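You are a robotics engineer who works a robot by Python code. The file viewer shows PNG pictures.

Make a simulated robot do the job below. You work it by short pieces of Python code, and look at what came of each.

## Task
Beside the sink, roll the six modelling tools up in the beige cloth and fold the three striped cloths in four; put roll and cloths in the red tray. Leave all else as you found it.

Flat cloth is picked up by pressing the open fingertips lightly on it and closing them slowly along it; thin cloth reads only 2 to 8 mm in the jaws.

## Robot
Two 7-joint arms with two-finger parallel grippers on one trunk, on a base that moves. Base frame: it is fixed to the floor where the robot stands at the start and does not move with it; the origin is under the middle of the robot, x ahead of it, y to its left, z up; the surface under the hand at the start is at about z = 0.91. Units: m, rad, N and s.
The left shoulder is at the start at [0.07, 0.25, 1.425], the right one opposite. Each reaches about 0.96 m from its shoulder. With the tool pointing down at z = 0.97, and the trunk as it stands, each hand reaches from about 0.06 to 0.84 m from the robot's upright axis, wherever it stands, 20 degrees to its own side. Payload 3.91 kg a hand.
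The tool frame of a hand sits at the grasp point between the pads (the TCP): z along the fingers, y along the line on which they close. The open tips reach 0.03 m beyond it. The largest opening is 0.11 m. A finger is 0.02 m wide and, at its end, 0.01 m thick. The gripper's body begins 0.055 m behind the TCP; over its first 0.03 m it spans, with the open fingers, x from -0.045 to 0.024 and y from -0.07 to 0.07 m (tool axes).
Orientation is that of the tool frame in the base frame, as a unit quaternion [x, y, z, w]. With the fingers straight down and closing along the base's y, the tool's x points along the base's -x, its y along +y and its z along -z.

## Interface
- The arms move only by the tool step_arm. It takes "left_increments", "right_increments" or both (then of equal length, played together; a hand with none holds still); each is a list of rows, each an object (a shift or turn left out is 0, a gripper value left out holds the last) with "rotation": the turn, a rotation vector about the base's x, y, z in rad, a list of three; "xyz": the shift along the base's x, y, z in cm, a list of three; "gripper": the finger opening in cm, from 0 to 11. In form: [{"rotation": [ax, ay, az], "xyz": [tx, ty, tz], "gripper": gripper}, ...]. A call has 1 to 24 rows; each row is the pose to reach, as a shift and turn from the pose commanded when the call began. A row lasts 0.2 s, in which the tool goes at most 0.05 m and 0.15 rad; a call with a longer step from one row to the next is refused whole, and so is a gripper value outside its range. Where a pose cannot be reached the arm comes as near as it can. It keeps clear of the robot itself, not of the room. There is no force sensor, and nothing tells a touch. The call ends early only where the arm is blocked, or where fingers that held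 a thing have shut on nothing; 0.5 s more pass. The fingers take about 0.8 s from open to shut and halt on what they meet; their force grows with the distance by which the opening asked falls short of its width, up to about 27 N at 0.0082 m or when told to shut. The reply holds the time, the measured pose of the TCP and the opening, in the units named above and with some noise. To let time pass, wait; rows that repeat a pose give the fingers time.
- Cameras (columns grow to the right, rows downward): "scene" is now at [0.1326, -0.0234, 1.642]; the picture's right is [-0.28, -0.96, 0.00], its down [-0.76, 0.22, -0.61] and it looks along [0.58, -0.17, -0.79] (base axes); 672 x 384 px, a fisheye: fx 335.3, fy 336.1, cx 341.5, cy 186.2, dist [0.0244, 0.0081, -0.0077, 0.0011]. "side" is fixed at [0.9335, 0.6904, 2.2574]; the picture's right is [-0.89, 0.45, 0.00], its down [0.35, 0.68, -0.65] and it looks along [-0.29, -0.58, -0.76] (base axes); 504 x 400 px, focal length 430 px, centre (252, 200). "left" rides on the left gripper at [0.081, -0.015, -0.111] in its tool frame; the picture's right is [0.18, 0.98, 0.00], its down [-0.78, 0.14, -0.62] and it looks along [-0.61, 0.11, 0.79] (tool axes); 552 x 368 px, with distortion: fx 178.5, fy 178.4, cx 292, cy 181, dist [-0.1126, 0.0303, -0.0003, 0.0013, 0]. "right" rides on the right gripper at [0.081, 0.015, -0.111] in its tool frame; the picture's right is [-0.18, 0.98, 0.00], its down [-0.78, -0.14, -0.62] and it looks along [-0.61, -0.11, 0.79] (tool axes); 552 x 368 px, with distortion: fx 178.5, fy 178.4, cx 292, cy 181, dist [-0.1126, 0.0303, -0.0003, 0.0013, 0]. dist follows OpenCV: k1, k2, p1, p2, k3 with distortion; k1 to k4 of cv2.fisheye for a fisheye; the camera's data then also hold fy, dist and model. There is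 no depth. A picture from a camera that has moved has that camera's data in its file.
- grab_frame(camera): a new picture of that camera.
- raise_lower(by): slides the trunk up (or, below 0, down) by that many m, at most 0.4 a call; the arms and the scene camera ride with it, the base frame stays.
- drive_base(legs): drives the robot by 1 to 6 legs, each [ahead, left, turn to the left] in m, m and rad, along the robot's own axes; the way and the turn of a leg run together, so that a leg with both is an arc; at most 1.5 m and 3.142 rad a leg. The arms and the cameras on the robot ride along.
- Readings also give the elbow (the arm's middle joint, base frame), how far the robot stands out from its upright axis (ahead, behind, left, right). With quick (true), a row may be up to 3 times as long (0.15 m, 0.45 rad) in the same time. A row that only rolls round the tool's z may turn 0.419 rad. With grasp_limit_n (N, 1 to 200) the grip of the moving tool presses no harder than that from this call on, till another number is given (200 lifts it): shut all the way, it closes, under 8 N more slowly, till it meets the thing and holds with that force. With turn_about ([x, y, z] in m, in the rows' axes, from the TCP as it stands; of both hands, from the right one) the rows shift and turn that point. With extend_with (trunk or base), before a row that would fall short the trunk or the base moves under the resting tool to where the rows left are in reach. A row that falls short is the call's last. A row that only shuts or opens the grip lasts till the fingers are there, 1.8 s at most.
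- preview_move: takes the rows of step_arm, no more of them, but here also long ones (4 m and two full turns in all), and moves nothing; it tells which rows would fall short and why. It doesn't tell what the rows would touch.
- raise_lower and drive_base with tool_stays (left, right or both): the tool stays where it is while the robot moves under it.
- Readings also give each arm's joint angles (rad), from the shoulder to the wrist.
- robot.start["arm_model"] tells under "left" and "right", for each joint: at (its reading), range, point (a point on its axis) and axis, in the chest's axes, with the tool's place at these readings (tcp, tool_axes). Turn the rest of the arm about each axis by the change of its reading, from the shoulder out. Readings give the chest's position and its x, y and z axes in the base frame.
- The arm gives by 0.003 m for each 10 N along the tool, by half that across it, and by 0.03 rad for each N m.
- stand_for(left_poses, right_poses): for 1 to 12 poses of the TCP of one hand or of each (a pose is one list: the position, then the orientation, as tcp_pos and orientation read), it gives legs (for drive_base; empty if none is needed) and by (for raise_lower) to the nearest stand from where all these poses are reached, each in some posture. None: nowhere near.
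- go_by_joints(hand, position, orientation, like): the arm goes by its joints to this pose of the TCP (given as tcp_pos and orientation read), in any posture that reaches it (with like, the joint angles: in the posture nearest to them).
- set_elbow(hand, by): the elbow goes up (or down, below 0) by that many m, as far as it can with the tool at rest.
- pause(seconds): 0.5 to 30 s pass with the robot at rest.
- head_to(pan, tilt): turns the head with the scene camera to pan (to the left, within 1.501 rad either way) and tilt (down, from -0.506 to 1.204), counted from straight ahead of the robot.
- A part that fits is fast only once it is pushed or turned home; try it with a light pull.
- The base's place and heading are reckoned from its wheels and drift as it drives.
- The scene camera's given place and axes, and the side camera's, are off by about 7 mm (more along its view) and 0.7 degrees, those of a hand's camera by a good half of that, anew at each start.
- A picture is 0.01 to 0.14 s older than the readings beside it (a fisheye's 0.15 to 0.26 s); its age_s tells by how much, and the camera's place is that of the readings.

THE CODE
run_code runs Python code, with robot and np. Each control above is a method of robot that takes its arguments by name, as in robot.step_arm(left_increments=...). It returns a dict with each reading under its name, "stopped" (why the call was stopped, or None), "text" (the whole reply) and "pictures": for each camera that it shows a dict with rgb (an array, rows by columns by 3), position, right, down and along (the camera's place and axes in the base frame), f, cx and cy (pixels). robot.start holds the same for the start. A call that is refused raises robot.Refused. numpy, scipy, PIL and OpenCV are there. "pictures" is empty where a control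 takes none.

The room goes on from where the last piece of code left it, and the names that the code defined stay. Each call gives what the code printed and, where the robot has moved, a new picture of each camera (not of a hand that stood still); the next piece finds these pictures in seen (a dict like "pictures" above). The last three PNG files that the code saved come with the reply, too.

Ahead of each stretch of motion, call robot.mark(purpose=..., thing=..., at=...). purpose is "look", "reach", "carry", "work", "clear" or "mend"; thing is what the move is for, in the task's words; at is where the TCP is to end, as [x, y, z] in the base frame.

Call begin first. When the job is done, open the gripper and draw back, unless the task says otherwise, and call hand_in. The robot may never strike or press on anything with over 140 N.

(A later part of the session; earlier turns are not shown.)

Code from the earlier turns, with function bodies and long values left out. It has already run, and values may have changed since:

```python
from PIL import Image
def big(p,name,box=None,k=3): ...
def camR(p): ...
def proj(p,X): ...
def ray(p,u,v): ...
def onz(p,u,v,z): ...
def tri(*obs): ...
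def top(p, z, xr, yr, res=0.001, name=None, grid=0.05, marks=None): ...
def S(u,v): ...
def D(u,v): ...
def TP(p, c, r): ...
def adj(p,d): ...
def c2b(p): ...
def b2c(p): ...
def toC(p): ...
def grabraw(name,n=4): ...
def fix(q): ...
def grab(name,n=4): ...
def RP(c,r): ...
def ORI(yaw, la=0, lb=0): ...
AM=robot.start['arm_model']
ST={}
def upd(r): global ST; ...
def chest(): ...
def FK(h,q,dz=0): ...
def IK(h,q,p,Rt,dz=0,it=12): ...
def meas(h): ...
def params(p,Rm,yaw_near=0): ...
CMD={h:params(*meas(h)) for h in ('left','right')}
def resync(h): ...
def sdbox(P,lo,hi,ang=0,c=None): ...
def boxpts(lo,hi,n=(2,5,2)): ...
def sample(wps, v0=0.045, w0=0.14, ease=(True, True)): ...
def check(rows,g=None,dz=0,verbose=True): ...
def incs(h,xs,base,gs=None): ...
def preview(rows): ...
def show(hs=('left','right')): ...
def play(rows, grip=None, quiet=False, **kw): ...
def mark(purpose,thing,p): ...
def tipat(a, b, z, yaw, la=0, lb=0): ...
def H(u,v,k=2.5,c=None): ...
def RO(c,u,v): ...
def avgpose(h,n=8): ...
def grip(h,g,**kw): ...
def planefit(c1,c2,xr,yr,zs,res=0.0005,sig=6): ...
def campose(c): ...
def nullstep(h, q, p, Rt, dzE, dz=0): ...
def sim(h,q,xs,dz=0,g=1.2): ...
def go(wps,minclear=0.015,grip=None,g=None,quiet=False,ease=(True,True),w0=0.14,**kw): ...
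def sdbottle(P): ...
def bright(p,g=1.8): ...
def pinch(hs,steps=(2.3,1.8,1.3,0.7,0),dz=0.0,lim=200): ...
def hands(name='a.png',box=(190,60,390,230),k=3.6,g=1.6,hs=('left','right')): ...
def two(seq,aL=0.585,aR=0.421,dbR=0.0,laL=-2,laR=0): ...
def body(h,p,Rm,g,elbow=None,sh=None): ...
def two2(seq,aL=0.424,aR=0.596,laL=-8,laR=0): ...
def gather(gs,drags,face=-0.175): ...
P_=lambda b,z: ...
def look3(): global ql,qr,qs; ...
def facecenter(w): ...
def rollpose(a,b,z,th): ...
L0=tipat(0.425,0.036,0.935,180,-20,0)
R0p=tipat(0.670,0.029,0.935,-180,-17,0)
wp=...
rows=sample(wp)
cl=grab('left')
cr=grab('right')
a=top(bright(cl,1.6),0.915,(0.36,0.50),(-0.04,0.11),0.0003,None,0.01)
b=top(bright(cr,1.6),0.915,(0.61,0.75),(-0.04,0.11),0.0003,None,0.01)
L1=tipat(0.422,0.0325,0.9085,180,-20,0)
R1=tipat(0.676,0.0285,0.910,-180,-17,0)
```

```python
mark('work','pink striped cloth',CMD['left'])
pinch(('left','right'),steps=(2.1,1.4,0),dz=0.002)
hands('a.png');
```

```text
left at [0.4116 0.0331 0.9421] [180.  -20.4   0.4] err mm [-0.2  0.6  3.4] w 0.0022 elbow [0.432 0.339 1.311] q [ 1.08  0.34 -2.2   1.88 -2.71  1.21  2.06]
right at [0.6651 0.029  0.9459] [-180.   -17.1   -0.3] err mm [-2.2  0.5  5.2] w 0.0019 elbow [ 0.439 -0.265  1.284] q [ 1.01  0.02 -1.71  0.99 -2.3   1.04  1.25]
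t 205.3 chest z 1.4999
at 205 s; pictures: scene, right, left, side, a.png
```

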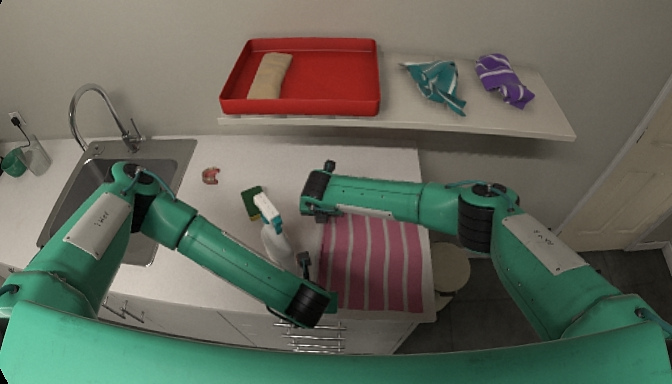

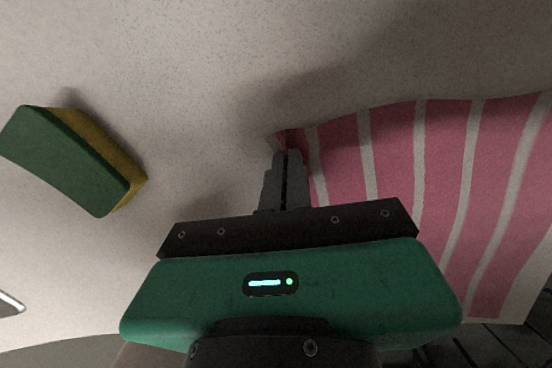

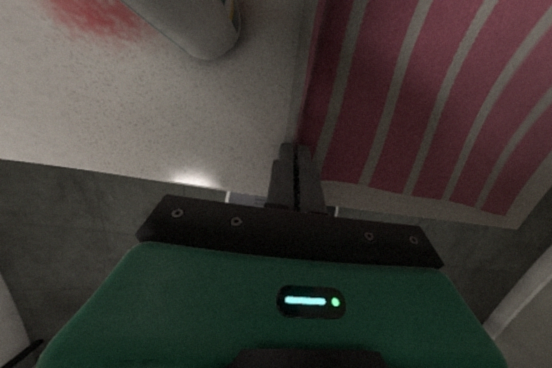

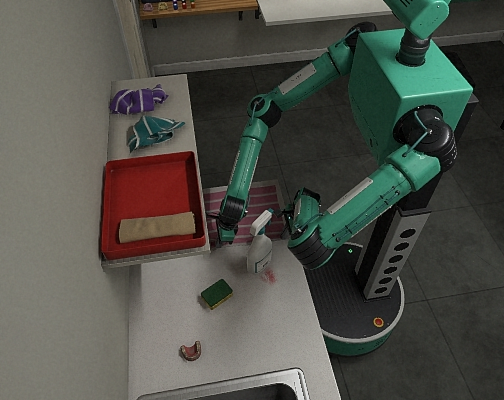

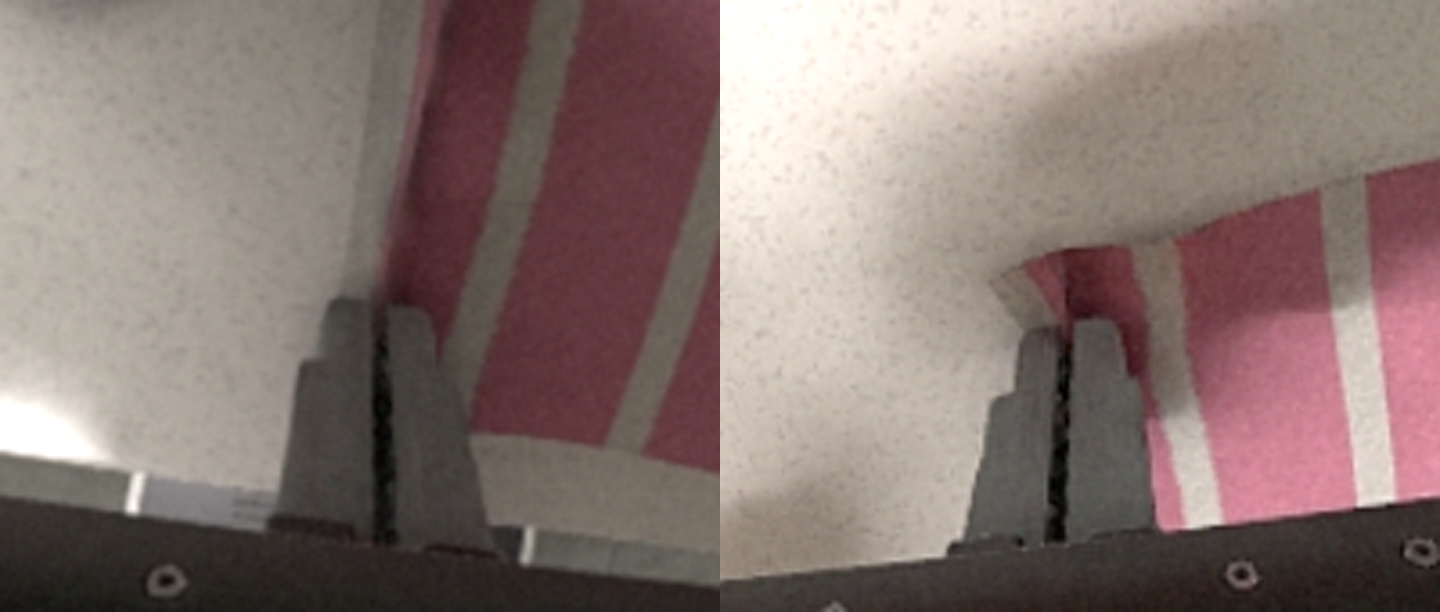

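```python
s=grab('scene',6); top(bright(s,1.3),0.917,(0.35,0.75),(-0.30,0.10),0.0005,'a.png',0.02)
cl=grab('left'); cr=grab('right')
a=top(bright(cl,1.8),0.915,(0.36,0.75),(-0.30,0.08),0.0006,None,0.02); b=top(bright(cr,1.6),0.915,(0.36,0.75),(-0.30,0.08),0.0006,None,0.02)
Image.fromarray(np.hstack([a,b])).save('b.png')
```

```text
at 205 s; pictures: a.png, b.png
```

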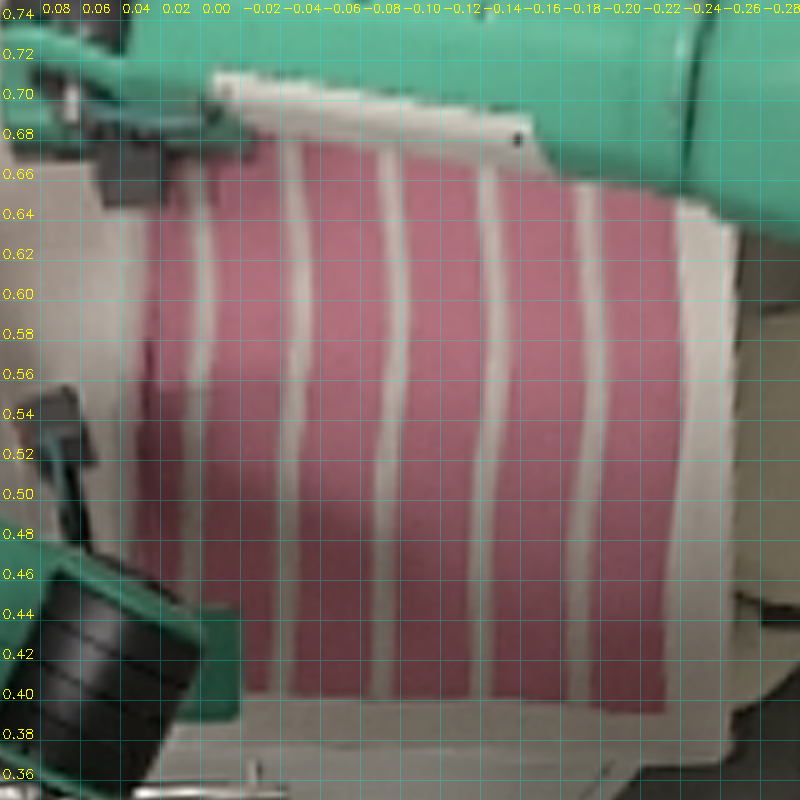

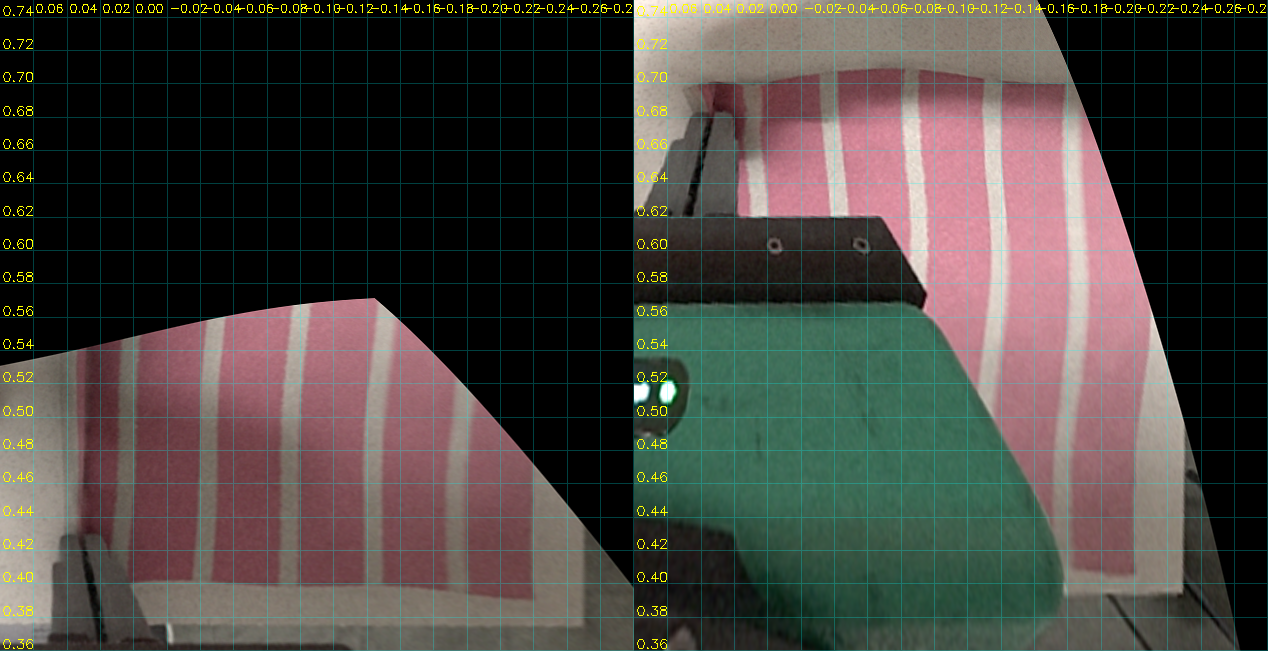

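```python
arcb=[0.026,0.0,-0.045,-0.095,-0.145,-0.185,-0.207]; arcz=[0.93,0.968,0.998,1.003,0.988,0.957,0.927]
wp={'left':[tipat(0.422,b,z,180,-20,0) for b,z in zip(arcb,arcz)],'right':[tipat(0.676,b-0.003,z+0.002,-180,l,0) for b,z,l in zip(arcb,arcz,[-17,-19,-22,-23,-22,-19,-17])],'v':[0.028]*7}
rows=sample(wp); res=check(rows); preview(rows)
assert min(v[0] for k,v in res.items() if k[1] not in ('counter','tray'))>0.02
mark('work','pink striped cloth',wp['left'][-1]); play(rows)
s=grab('scene',6); top(bright(s,1.3),0.917,(0.35,0.75),(-0.30,0.10),0.0005,'a.png',0.02)
cl=grab('left'); cr=grab('right')
a=top(bright(cl,1.8),0.917,(0.36,0.75),(-0.30,-0.04),0.0005,None,0.02); b=top(bright(cr,1.6),0.917,(0.36,0.75),(-0.30,-0.04),0.0005,None,0.02)
Image.fromarray(np.hstack([a,b])).save('b.png')
```

```text
left rows 13 ik err 0.0000 lim 0.18 q [ 0.95 -0.18 -1.99  1.39 -2.51  1.33  1.91] elbow [0.412 0.133 1.267]
right rows 13 ik err 0.0001 lim 0.43 q [ 1.06  0.53 -1.74  1.34 -2.25  0.92  1.12] elbow [ 0.41  -0.461  1.323]
{('left', 'bottle'): (0.035, 'cam', 0), ('right', 'shelf'): (0.022, 'cam', 6), ('right', 'bottle'): (0.032, 'body', 0)}
every row is in reach
left at [ 0.4124 -0.2067  0.9564] [179.9 -20.   -0. ] err mm [0.6 0.3 1.2] w 0.0019 elbow [0.422 0.127 1.279] q [ 0.99 -0.19 -2.04  1.42 -2.47  1.32  1.96]
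right at [ 0.6656 -0.2119  0.9597] [-180.2  -16.8    0.2] err mm [-1.7 -1.9  2. ] w 0.0019 elbow [ 0.411 -0.467  1.325] q [ 1.06  0.54 -1.74  1.38 -2.27  0.94  1.15]
t 209.0 chest z 1.4998
at 209 s; pictures: scene, right, left, side, a.png, b.png
```

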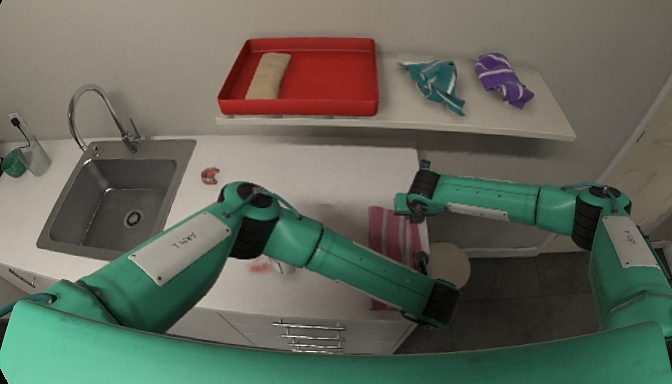

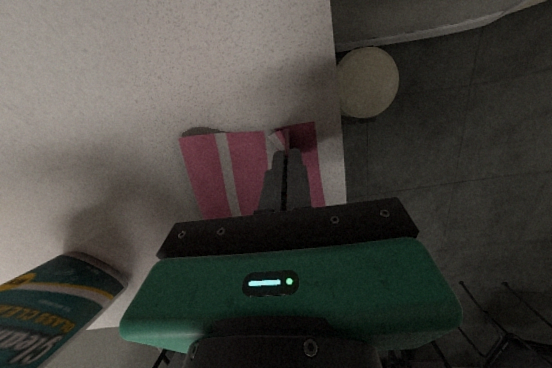

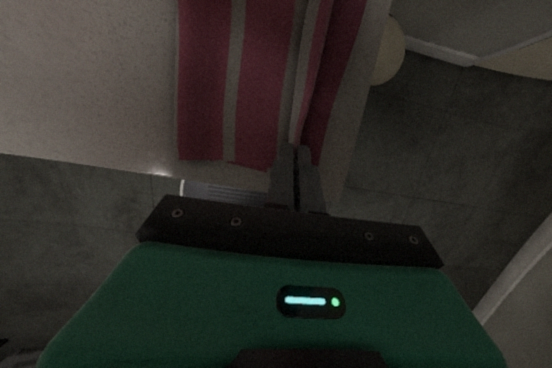

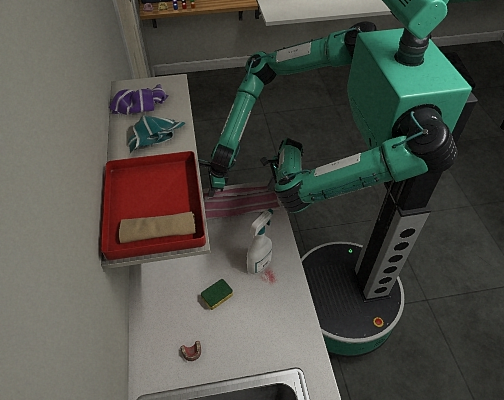

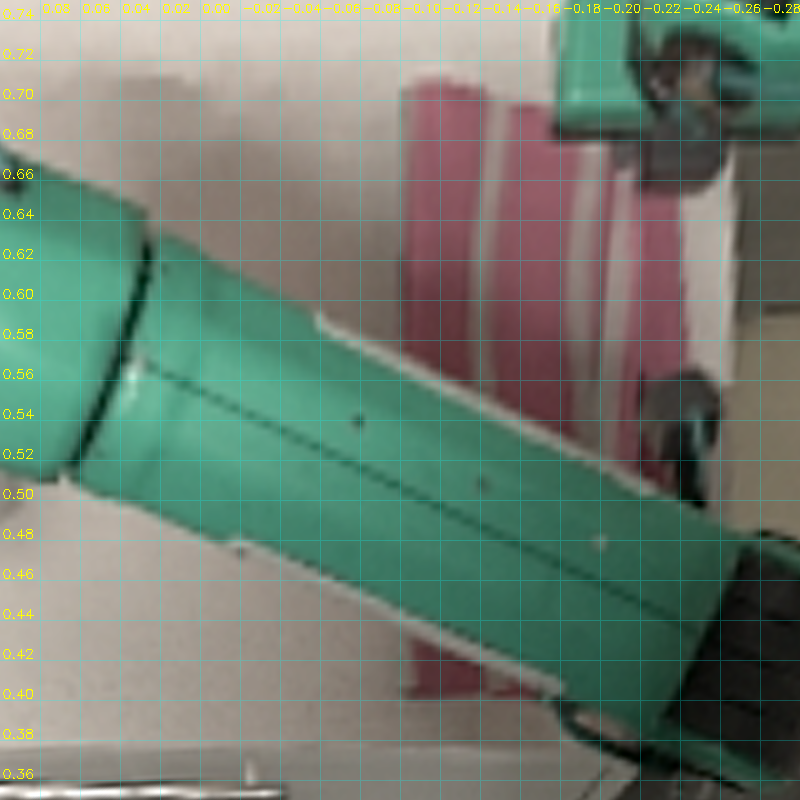

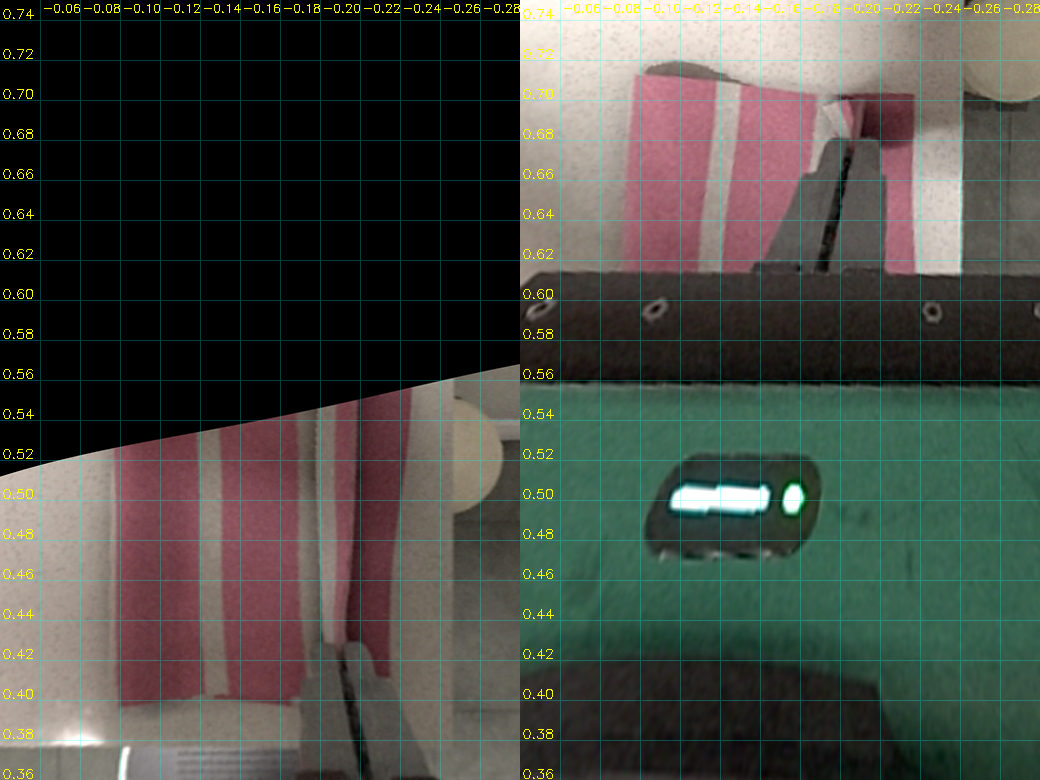

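```python
L=tipat(0.421,-0.205,0.922,180,-20,0); R=tipat(0.677,-0.207,0.9235,-180,-17,0)
mark('clear','pink striped cloth',L)
rows={'left':np.array([L,L]),'right':np.array([R,R]),'k':np.zeros(2)}
play(rows,grip={'left':{1:4.5},'right':{1:4.5}})
hands('a.png',box=(160,0,420,230),k=2.8);
```

```text
left at [ 0.4114 -0.2038  0.951 ] [180.1 -20.    0.3] err mm [0.6 1.2 0.8] w 0.0444 elbow [0.42  0.13  1.276] q [ 0.98 -0.19 -2.04  1.42 -2.48  1.31  1.96]
right at [ 0.6662 -0.2084  0.954 ] [-1.802e+02 -1.660e+01  1.000e-01] err mm [-2.1 -1.4  1.8] w 0.0451 elbow [ 0.411 -0.462  1.321] q [ 1.05  0.53 -1.74  1.36 -2.27  0.93  1.14]
t 209.9 chest z 1.4998
at 210 s; pictures: scene, right, left, side, a.png
```

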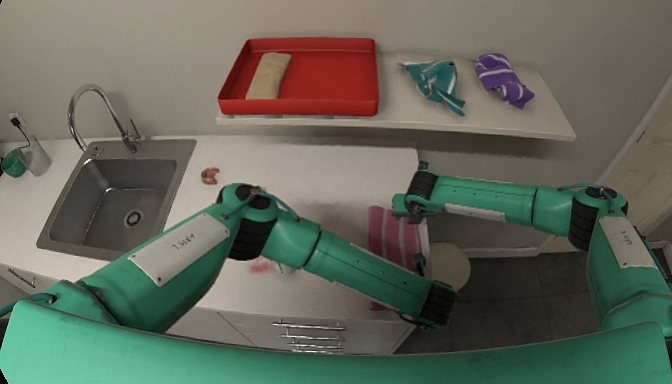

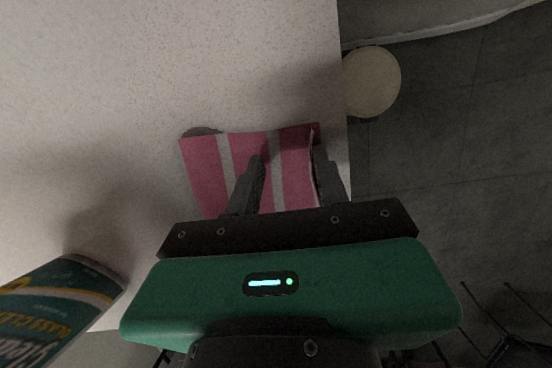

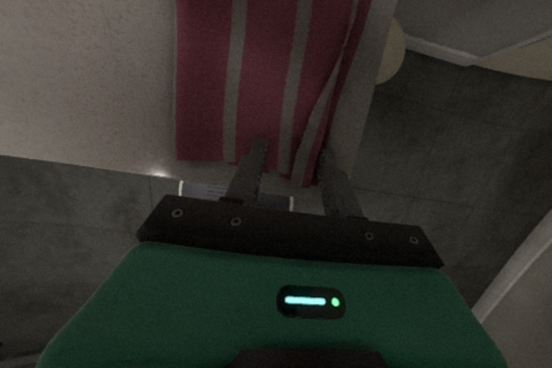

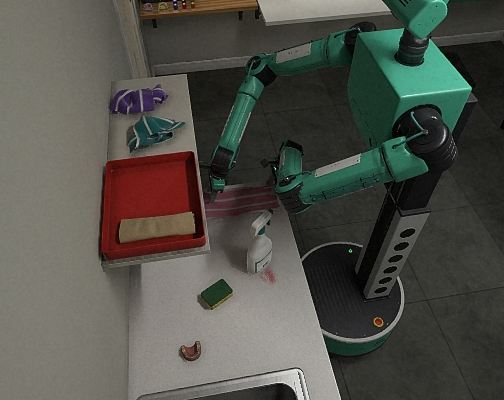

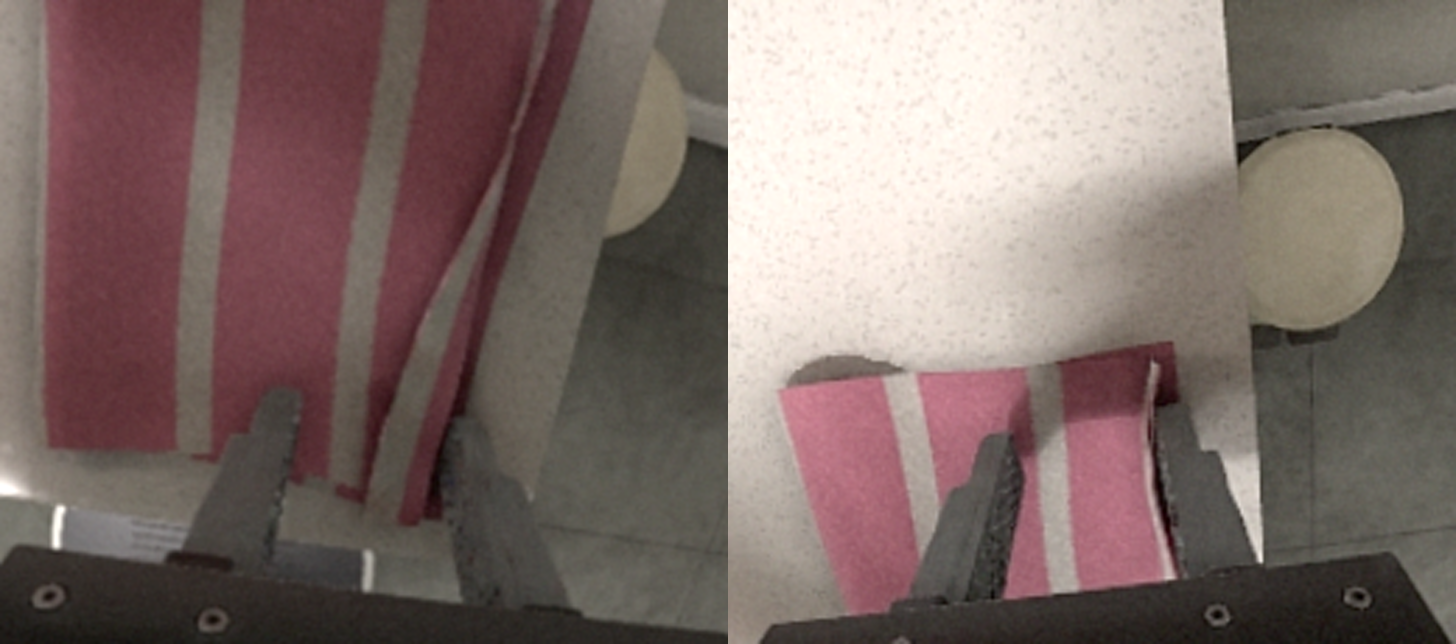

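```python
wp={'left':[tipat(0.421,-0.235,0.9235,180,-20,0),tipat(0.421,-0.252,0.94,180,-20,0),tipat(0.421,-0.235,0.985,180,-19,0)],
    'right':[tipat(0.677,-0.228,0.93,-180,-17,0),tipat(0.675,-0.24,0.95,-180,-17,0),tipat(0.668,-0.235,0.99,-180,-17,0)],'v':[0.018,0.025,0.04]}
rows=sample(wp); res=check(rows); preview(rows)
mark('clear','pink striped cloth',wp['left'][-1]); play(rows)
hands('a.png',box=(130,0,420,230),k=2.6);
```

```text
left rows 5 ik err 0.0000 lim 0.12 q [ 1.04 -0.23 -1.95  1.45 -2.39  1.41  1.92] elbow [0.43  0.11  1.301]
right rows 5 ik err 0.0002 lim 0.61 q [ 1.13  0.65 -1.72  1.52 -2.22  1.01  1.13] elbow [ 0.403 -0.504  1.357]
{('left', 'bottle'): (0.046, 'elb', 0), ('right', 'shelf'): (0.039, 'wrist', 4)}
every row is in reach
left at [ 0.4112 -0.2338  1.0149] [180.1 -19.4   0.2] err mm [-0.1  1.2  1.5] w 0.0444 elbow [0.432 0.111 1.305] q [ 1.06 -0.23 -1.96  1.48 -2.39  1.41  1.95]
right at [ 0.6574 -0.2367  1.0208] [-1.802e+02 -1.660e+01  1.000e-01] err mm [-1.8 -1.7  2.1] w 0.0451 elbow [ 0.402 -0.508  1.361] q [ 1.14  0.66 -1.74  1.55 -2.22  1.02  1.14]
t 211.4 chest z 1.4997
at 211 s; pictures: scene, right, left, side, a.png
```

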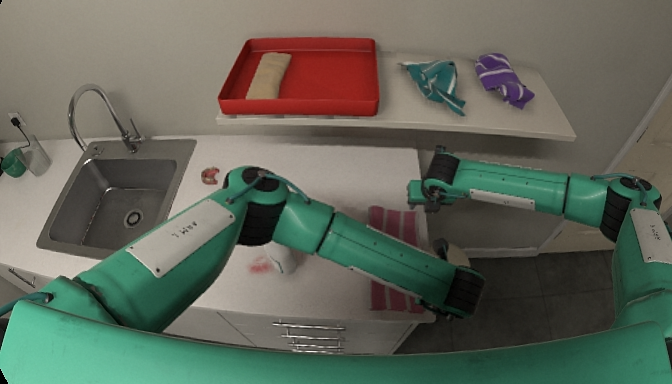

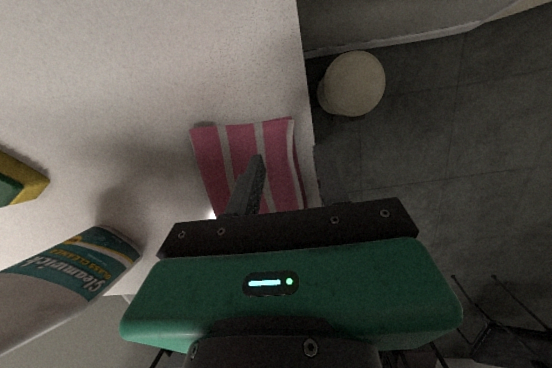

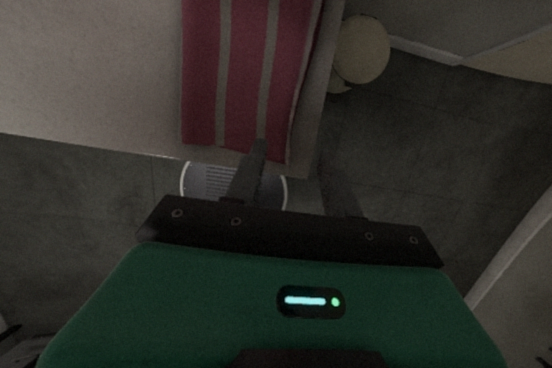

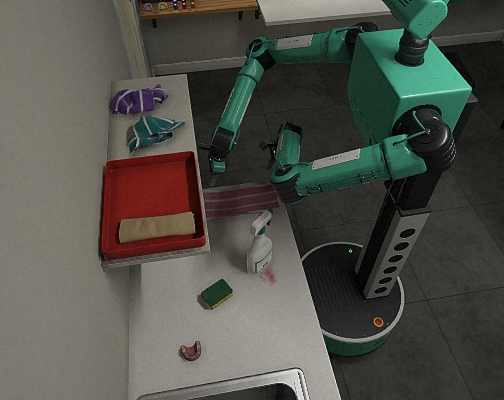

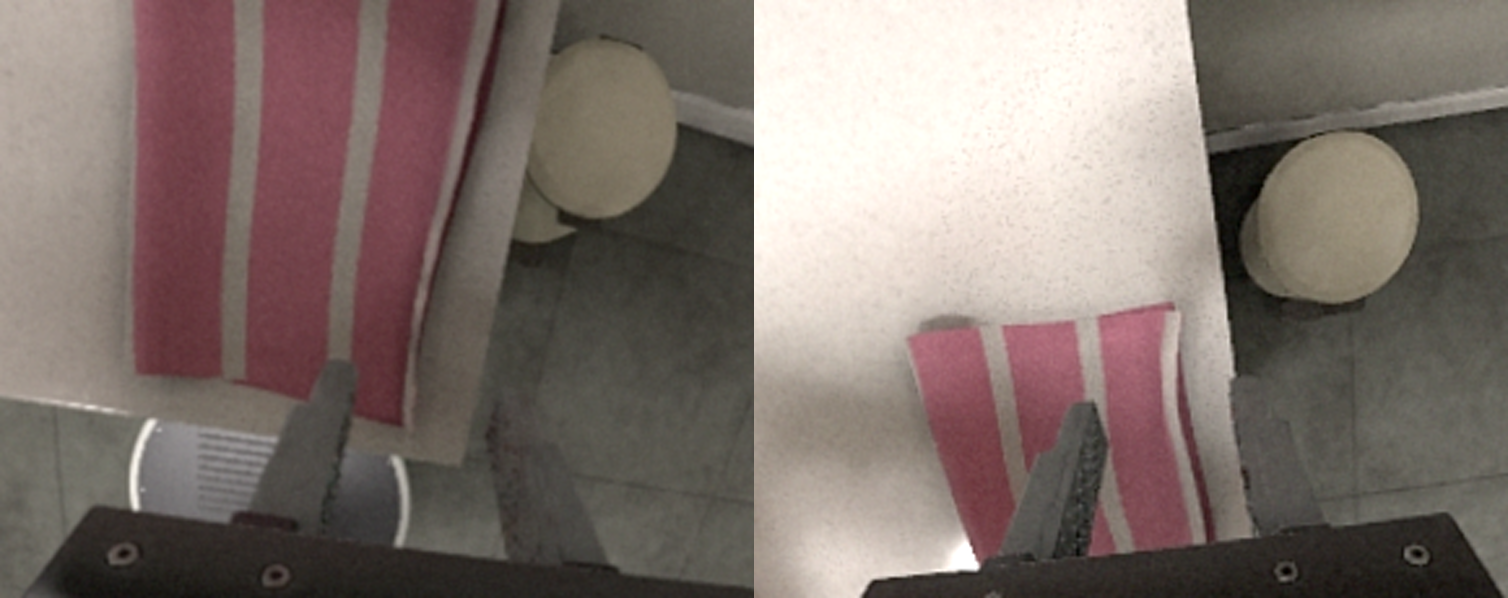

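```python
Lp=np.array([0.41,0.035,1.09,180,-17,0]); Rc=tipat(0.549,-0.167,0.94,-90,0,0)
wp={'left':[[0.41,-0.13,1.05,180,-18,0],[0.41,-0.02,1.08,180,-17,0],Lp],
    'right':[[0.64,-0.23,1.03,-155,-13,0],[0.59,-0.195,1.02,-118,-5,0],Rc]}
rows=sample(wp,w0=0.145); res=check(rows,g=5); preview(rows)
# trial of the later carry
qR=sim('right',np.array(ST['right_joint angles']),rows['right'])[0]
for P in ([0.549,-0.167,1.1,-90,0,0],[0.55,-0.15,1.3,-90,-8,0],[0.58,-0.1,1.47,-90,-20,0],[0.75,0.0,1.49,-90,-25,0],[0.90,0.02,1.44,-90,-25,0],[0.85,0.02,1.33,-90,-22,0],[0.79,0.02,1.29,-90,-20,0]):
    qR,e,b,err=sim('right',qR,[np.array(P)]*3); print(P,qR.round(2),e,b,err)
print(np.array(AM['right']['range']).round(2).tolist())
```

```text
left rows 13 ik err 0.0001 lim 0.20 q [ 1.33  0.41 -2.08  2.19 -2.41  1.35  2.01] elbow [0.461 0.365 1.403]
right rows 13 ik err 0.0002 lim 0.55 q [ 1.22  0.5  -2.02  1.58 -1.94  0.99 -0.3 ] elbow [ 0.44  -0.453  1.369]
{('left', 'bottle'): (0.043, 'cam', 12), ('right', 'shelf'): (0.033, 'cam', 2)}
every row is in reach
[0.549, -0.167, 1.1, -90, 0, 0] [ 1.43  0.59 -1.95  1.82 -1.82  1.16 -0.27] [ 0.442 -0.487  1.443] {'bottle': (np.float64(0.15), 'cam', 2), 'shelf': (np.float64(0.076), 'body', 2)} 0.0
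[0.55, -0.15, 1.3, -90, -8, 0] [ 1.74  0.64 -1.8   2.03 -1.65  1.37 -0.17] [ 0.432 -0.504  1.55 ] {'bottle': (np.float64(0.243), 'tip', 2), 'shelf': (np.float64(0.126), 'tip', 0)} 0.0
[0.58, -0.1, 1.47, -90, -20, 0] [ 1.98  0.52 -1.64  1.92 -1.54  1.52 -0.17] [ 0.433 -0.461  1.639] {'bottle': (np.float64(0.316), 'tip', 0), 'shelf': (np.float64(0.214), 'tip', 2)} 0.0
[0.75, 0.0, 1.49, -90, -25, 0] [ 1.9   0.15 -1.66  1.23 -1.64  1.44 -0.47] [ 0.481 -0.317  1.628] {'bottle': (np.float64(0.347), 'tip', 2), 'shelf': (np.float64(0.203), 'tip', 0)} 0.0
[0.9, 0.02, 1.44, -90, -25, 0] [ 1.73 -0.34 -1.64  0.1  -1.62  1.29 -1.11] [ 0.469 -0.127  1.557] {'bottle': (np.float64(0.359), 'upper', 0), 'shelf': (np.float64(0.153), 'tip', 0)} 0.0118
[0.85, 0.02, 1.33, -90, -22, 0] [ 1.64 -0.09 -1.75  0.68 -1.66  1.24 -0.75] [ 0.499 -0.222  1.524] {'bottle': (np.float64(0.271), 'body', 0), 'shelf': (np.float64(0.043), 'tip', 0)} 0.0
[0.79, 0.02, 1.29, -90, -20, 0] [ 1.64  0.03 -1.79  1.02 -1.71  1.23 -0.52] [ 0.503 -0.272  1.521] {'bottle': (np.float64(0.208), 'body', 2), 'shelf': (np.float64(0.003), 'tip', 0)} 0.0
[[-1.15, 2.97], [-0.4, 2.57], [-2.57, 2.57], [0.03, 2.51], [-2.86, 2.86], [-2.01, 2.01], [-3.0, 3.0]]
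at 211 s; pictures: scene, side
```

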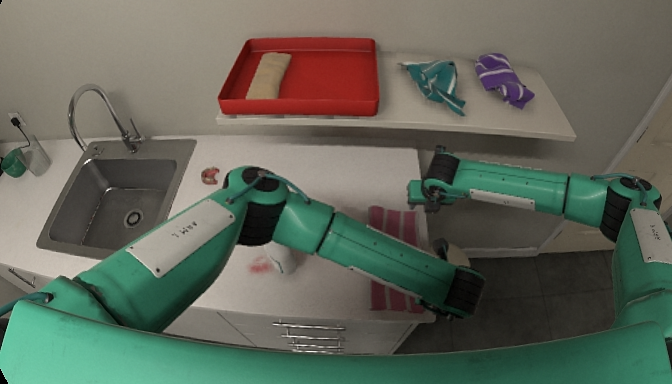

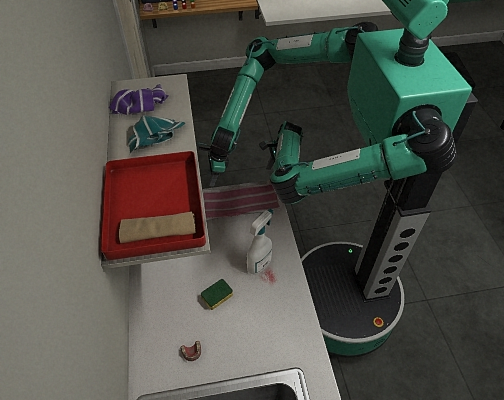

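```python
mark('reach','pink striped cloth',Rc); play(rows,grip={'right':{3:5.2}})
s=grab('scene',6); top(bright(s,1.3),0.917,(0.35,0.75),(-0.30,0.0),0.0005,'a.png',0.02)
cr=grab('right'); top(bright(cr,1.6),0.917,(0.36,0.75),(-0.30,-0.04),0.0005,'b.png',0.02)
```

```text
left at [0.41   0.0353 1.0908] [ 1.803e+02 -1.690e+01  1.000e-01] err mm [-0.   0.3  0.8] w 0.0444 elbow [0.45  0.376 1.383] q [ 1.27  0.44 -2.02  2.2  -2.44  1.41  1.97]
right at [ 0.5471 -0.1679  0.9719] [-90.3  -0.3   0.2] err mm [-1.9 -0.9  1.9] w 0.0523 elbow [ 0.438 -0.456  1.371] q [ 1.23  0.51 -2.02  1.6  -1.96  1.   -0.27]
t 215.0 chest z 1.5001
at 215 s; pictures: scene, right, left, side, a.png, b.png
```

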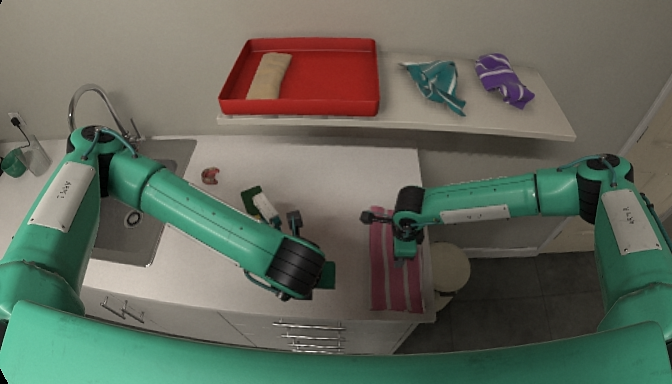

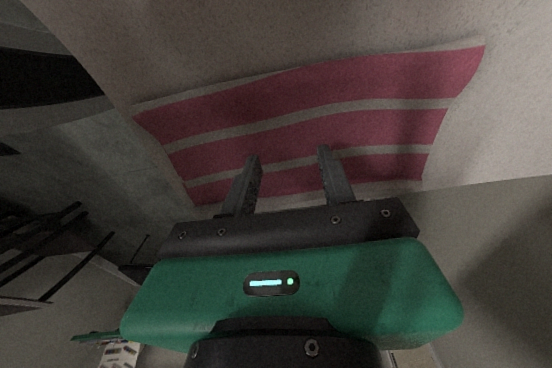

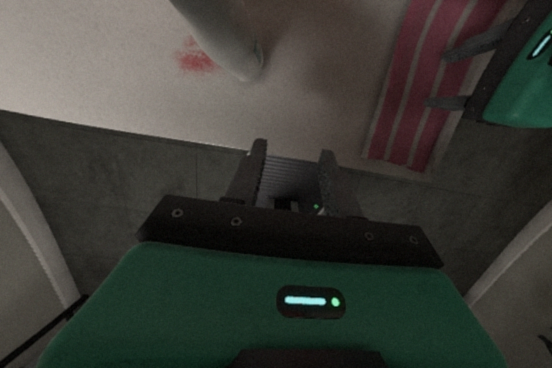

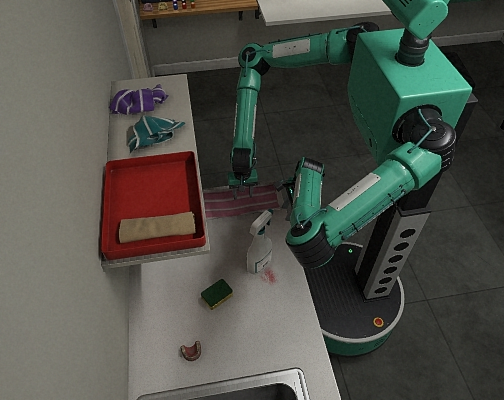

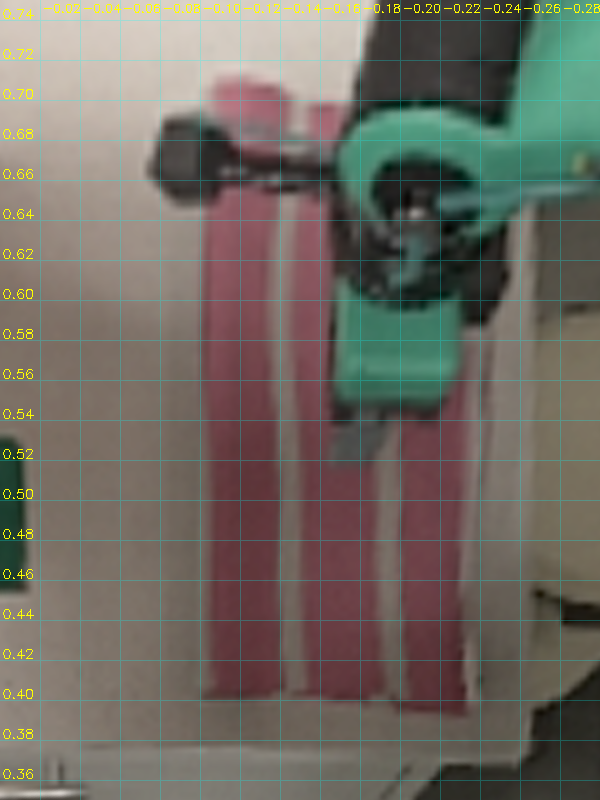

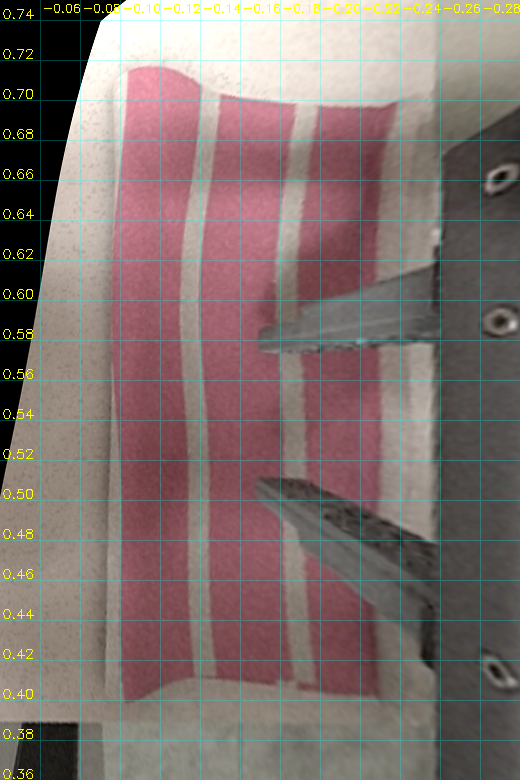

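```python
R1=np.array([0.5545,-0.166,0.9395,-90,0,0]); mark('reach','pink striped cloth',R1)
go({'right':[R1],'v':[0.018]})
hands('a.png',box=(100,0,520,230),k=3,hs=('right',));
```

```text
right rows 3 ik err 0.0001 lim 0.55 q [ 1.17  0.46 -2.02  1.48 -1.94  0.95 -0.34] elbow [ 0.439 -0.44   1.351]
{}
right at [ 0.5519 -0.1667  0.944 ] [-90.3  -0.3   0.2] err mm [-2.6 -0.7  4.5] w 0.0523 elbow [ 0.437 -0.445  1.354] q [ 1.18  0.48 -2.02  1.52 -1.97  0.96 -0.3 ]
t 216.0 chest z 1.5004
at 216 s; pictures: scene, right, side, a.png
```

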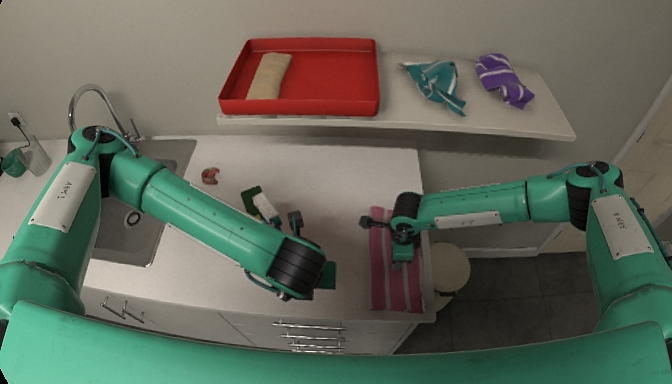

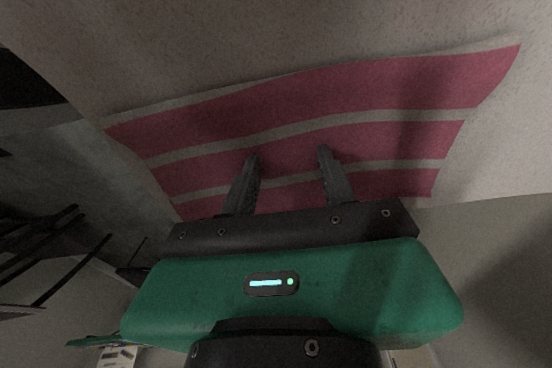

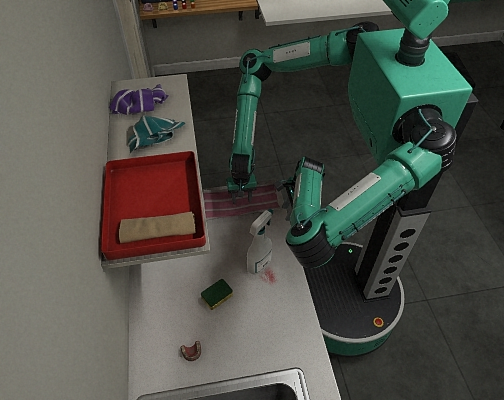

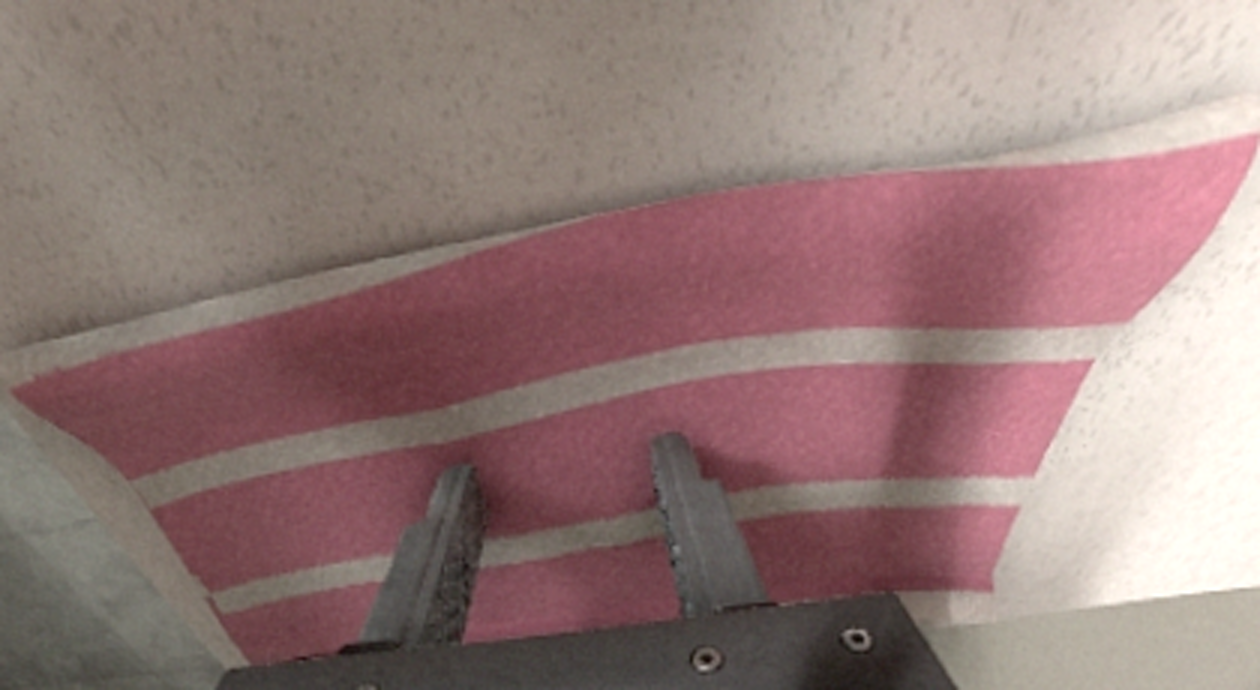

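```python
mark('work','pink striped cloth',CMD['right'])
pinch(('right',),steps=(4.3,3.4,2.5,1.6,0),dz=0.0)
hands('a.png',box=(100,0,520,230),k=3,hs=('right',)); cl=grab('left'); big(bright(cl,2),'b.png',(340,0,552,200),4)
```

```text
right at [ 0.5533 -0.1665  0.9441] [-90.3  -0.3  -0. ] err mm [-1.2 -0.5  4.6] w 0.0074 elbow [ 0.436 -0.445  1.354] q [ 1.18  0.48 -2.01  1.52 -1.97  0.96 -0.31]
t 222.8 chest z 1.5001
at 223 s; pictures: scene, right, side, a.png, b.png
```

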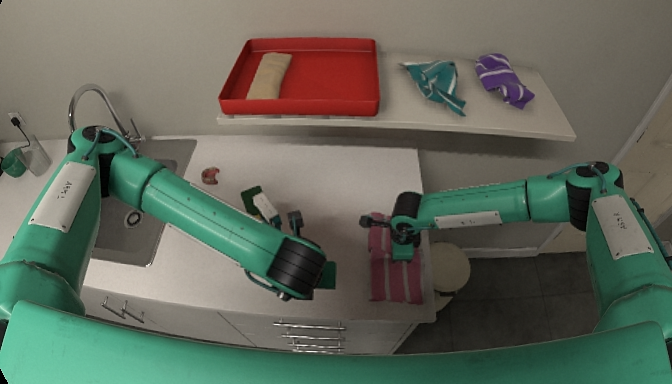

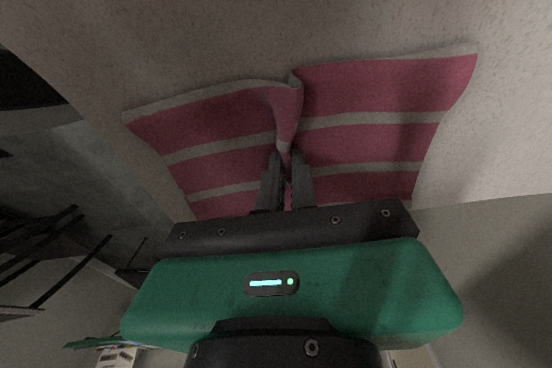

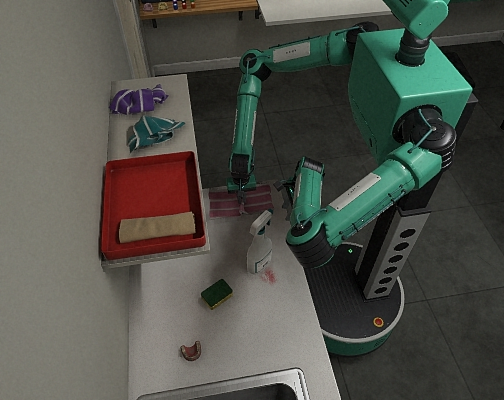

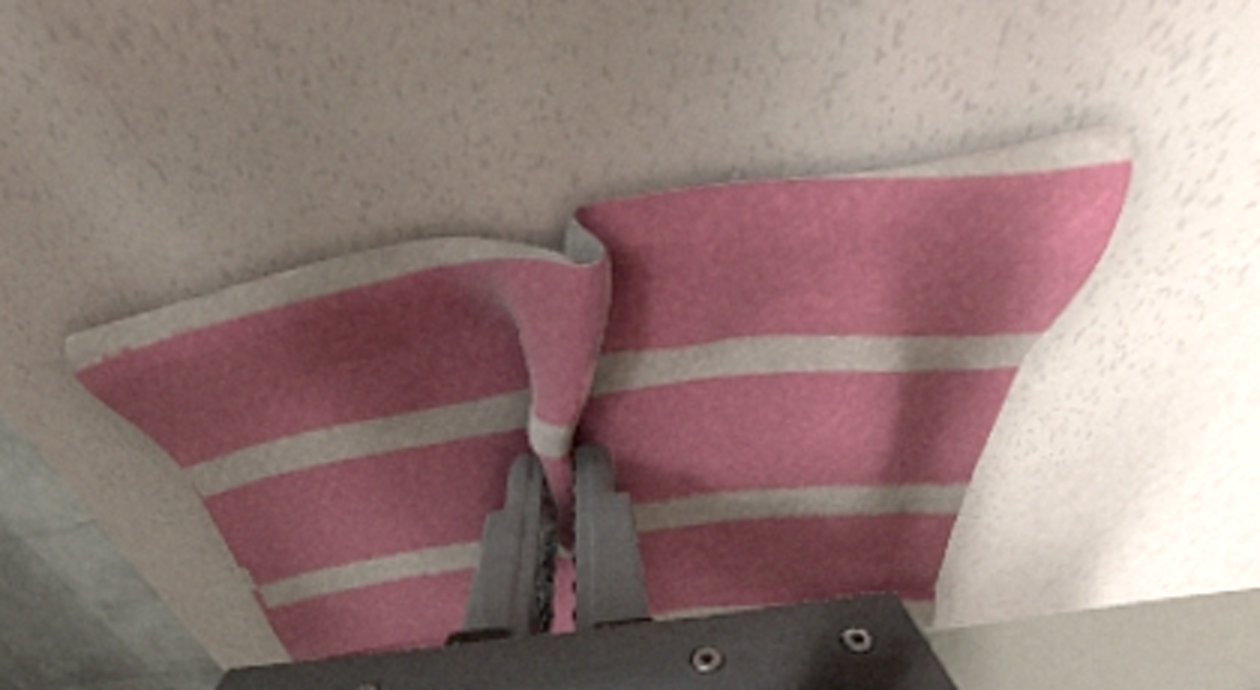

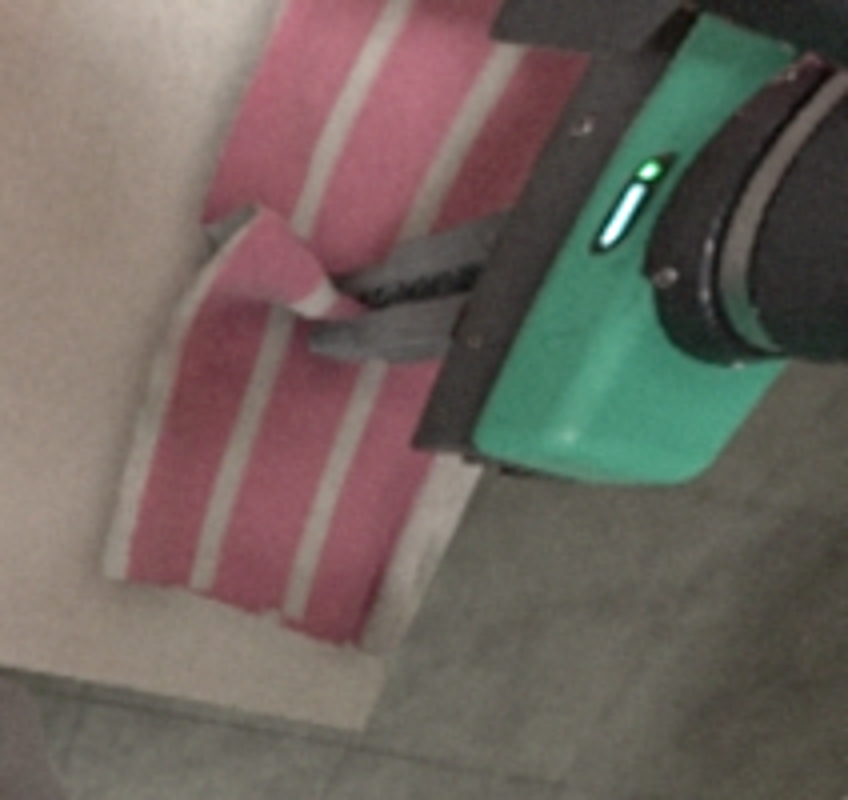

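```python
R2=np.array([0.55,-0.16,1.17,-90,-4,0]); mark('work','pink striped cloth',R2)
go({'right':[[0.5545,-0.166,1.03,-90,0,0],R2],'v':[0.025,0.035]})
s=grab('scene'); big(bright(s,1.4),'a.png',(320,120,500,320),4.5); cl=grab('left'); big(bright(cl,2),'b.png',(300,0,552,220),4)
sd=grab('side'); big(bright(sd,1.4),'c.png',(180,120,320,260),6)
```

```text
right rows 9 ik err 0.0001 lim 0.56 q [ 1.52  0.63 -1.9   1.93 -1.81  1.24 -0.21] elbow [ 0.438 -0.497  1.479]
{}
right at [ 0.5475 -0.1615  1.1712] [-90.1  -4.   -0. ] err mm [-2.5 -1.5  1.2] w 0.0067 elbow [ 0.436 -0.5    1.48 ] q [ 1.53  0.64 -1.9   1.96 -1.82  1.24 -0.18]
t 225.6 chest z 1.4997
at 227 s; pictures: scene, right, side, a.png, b.png, c.png
```

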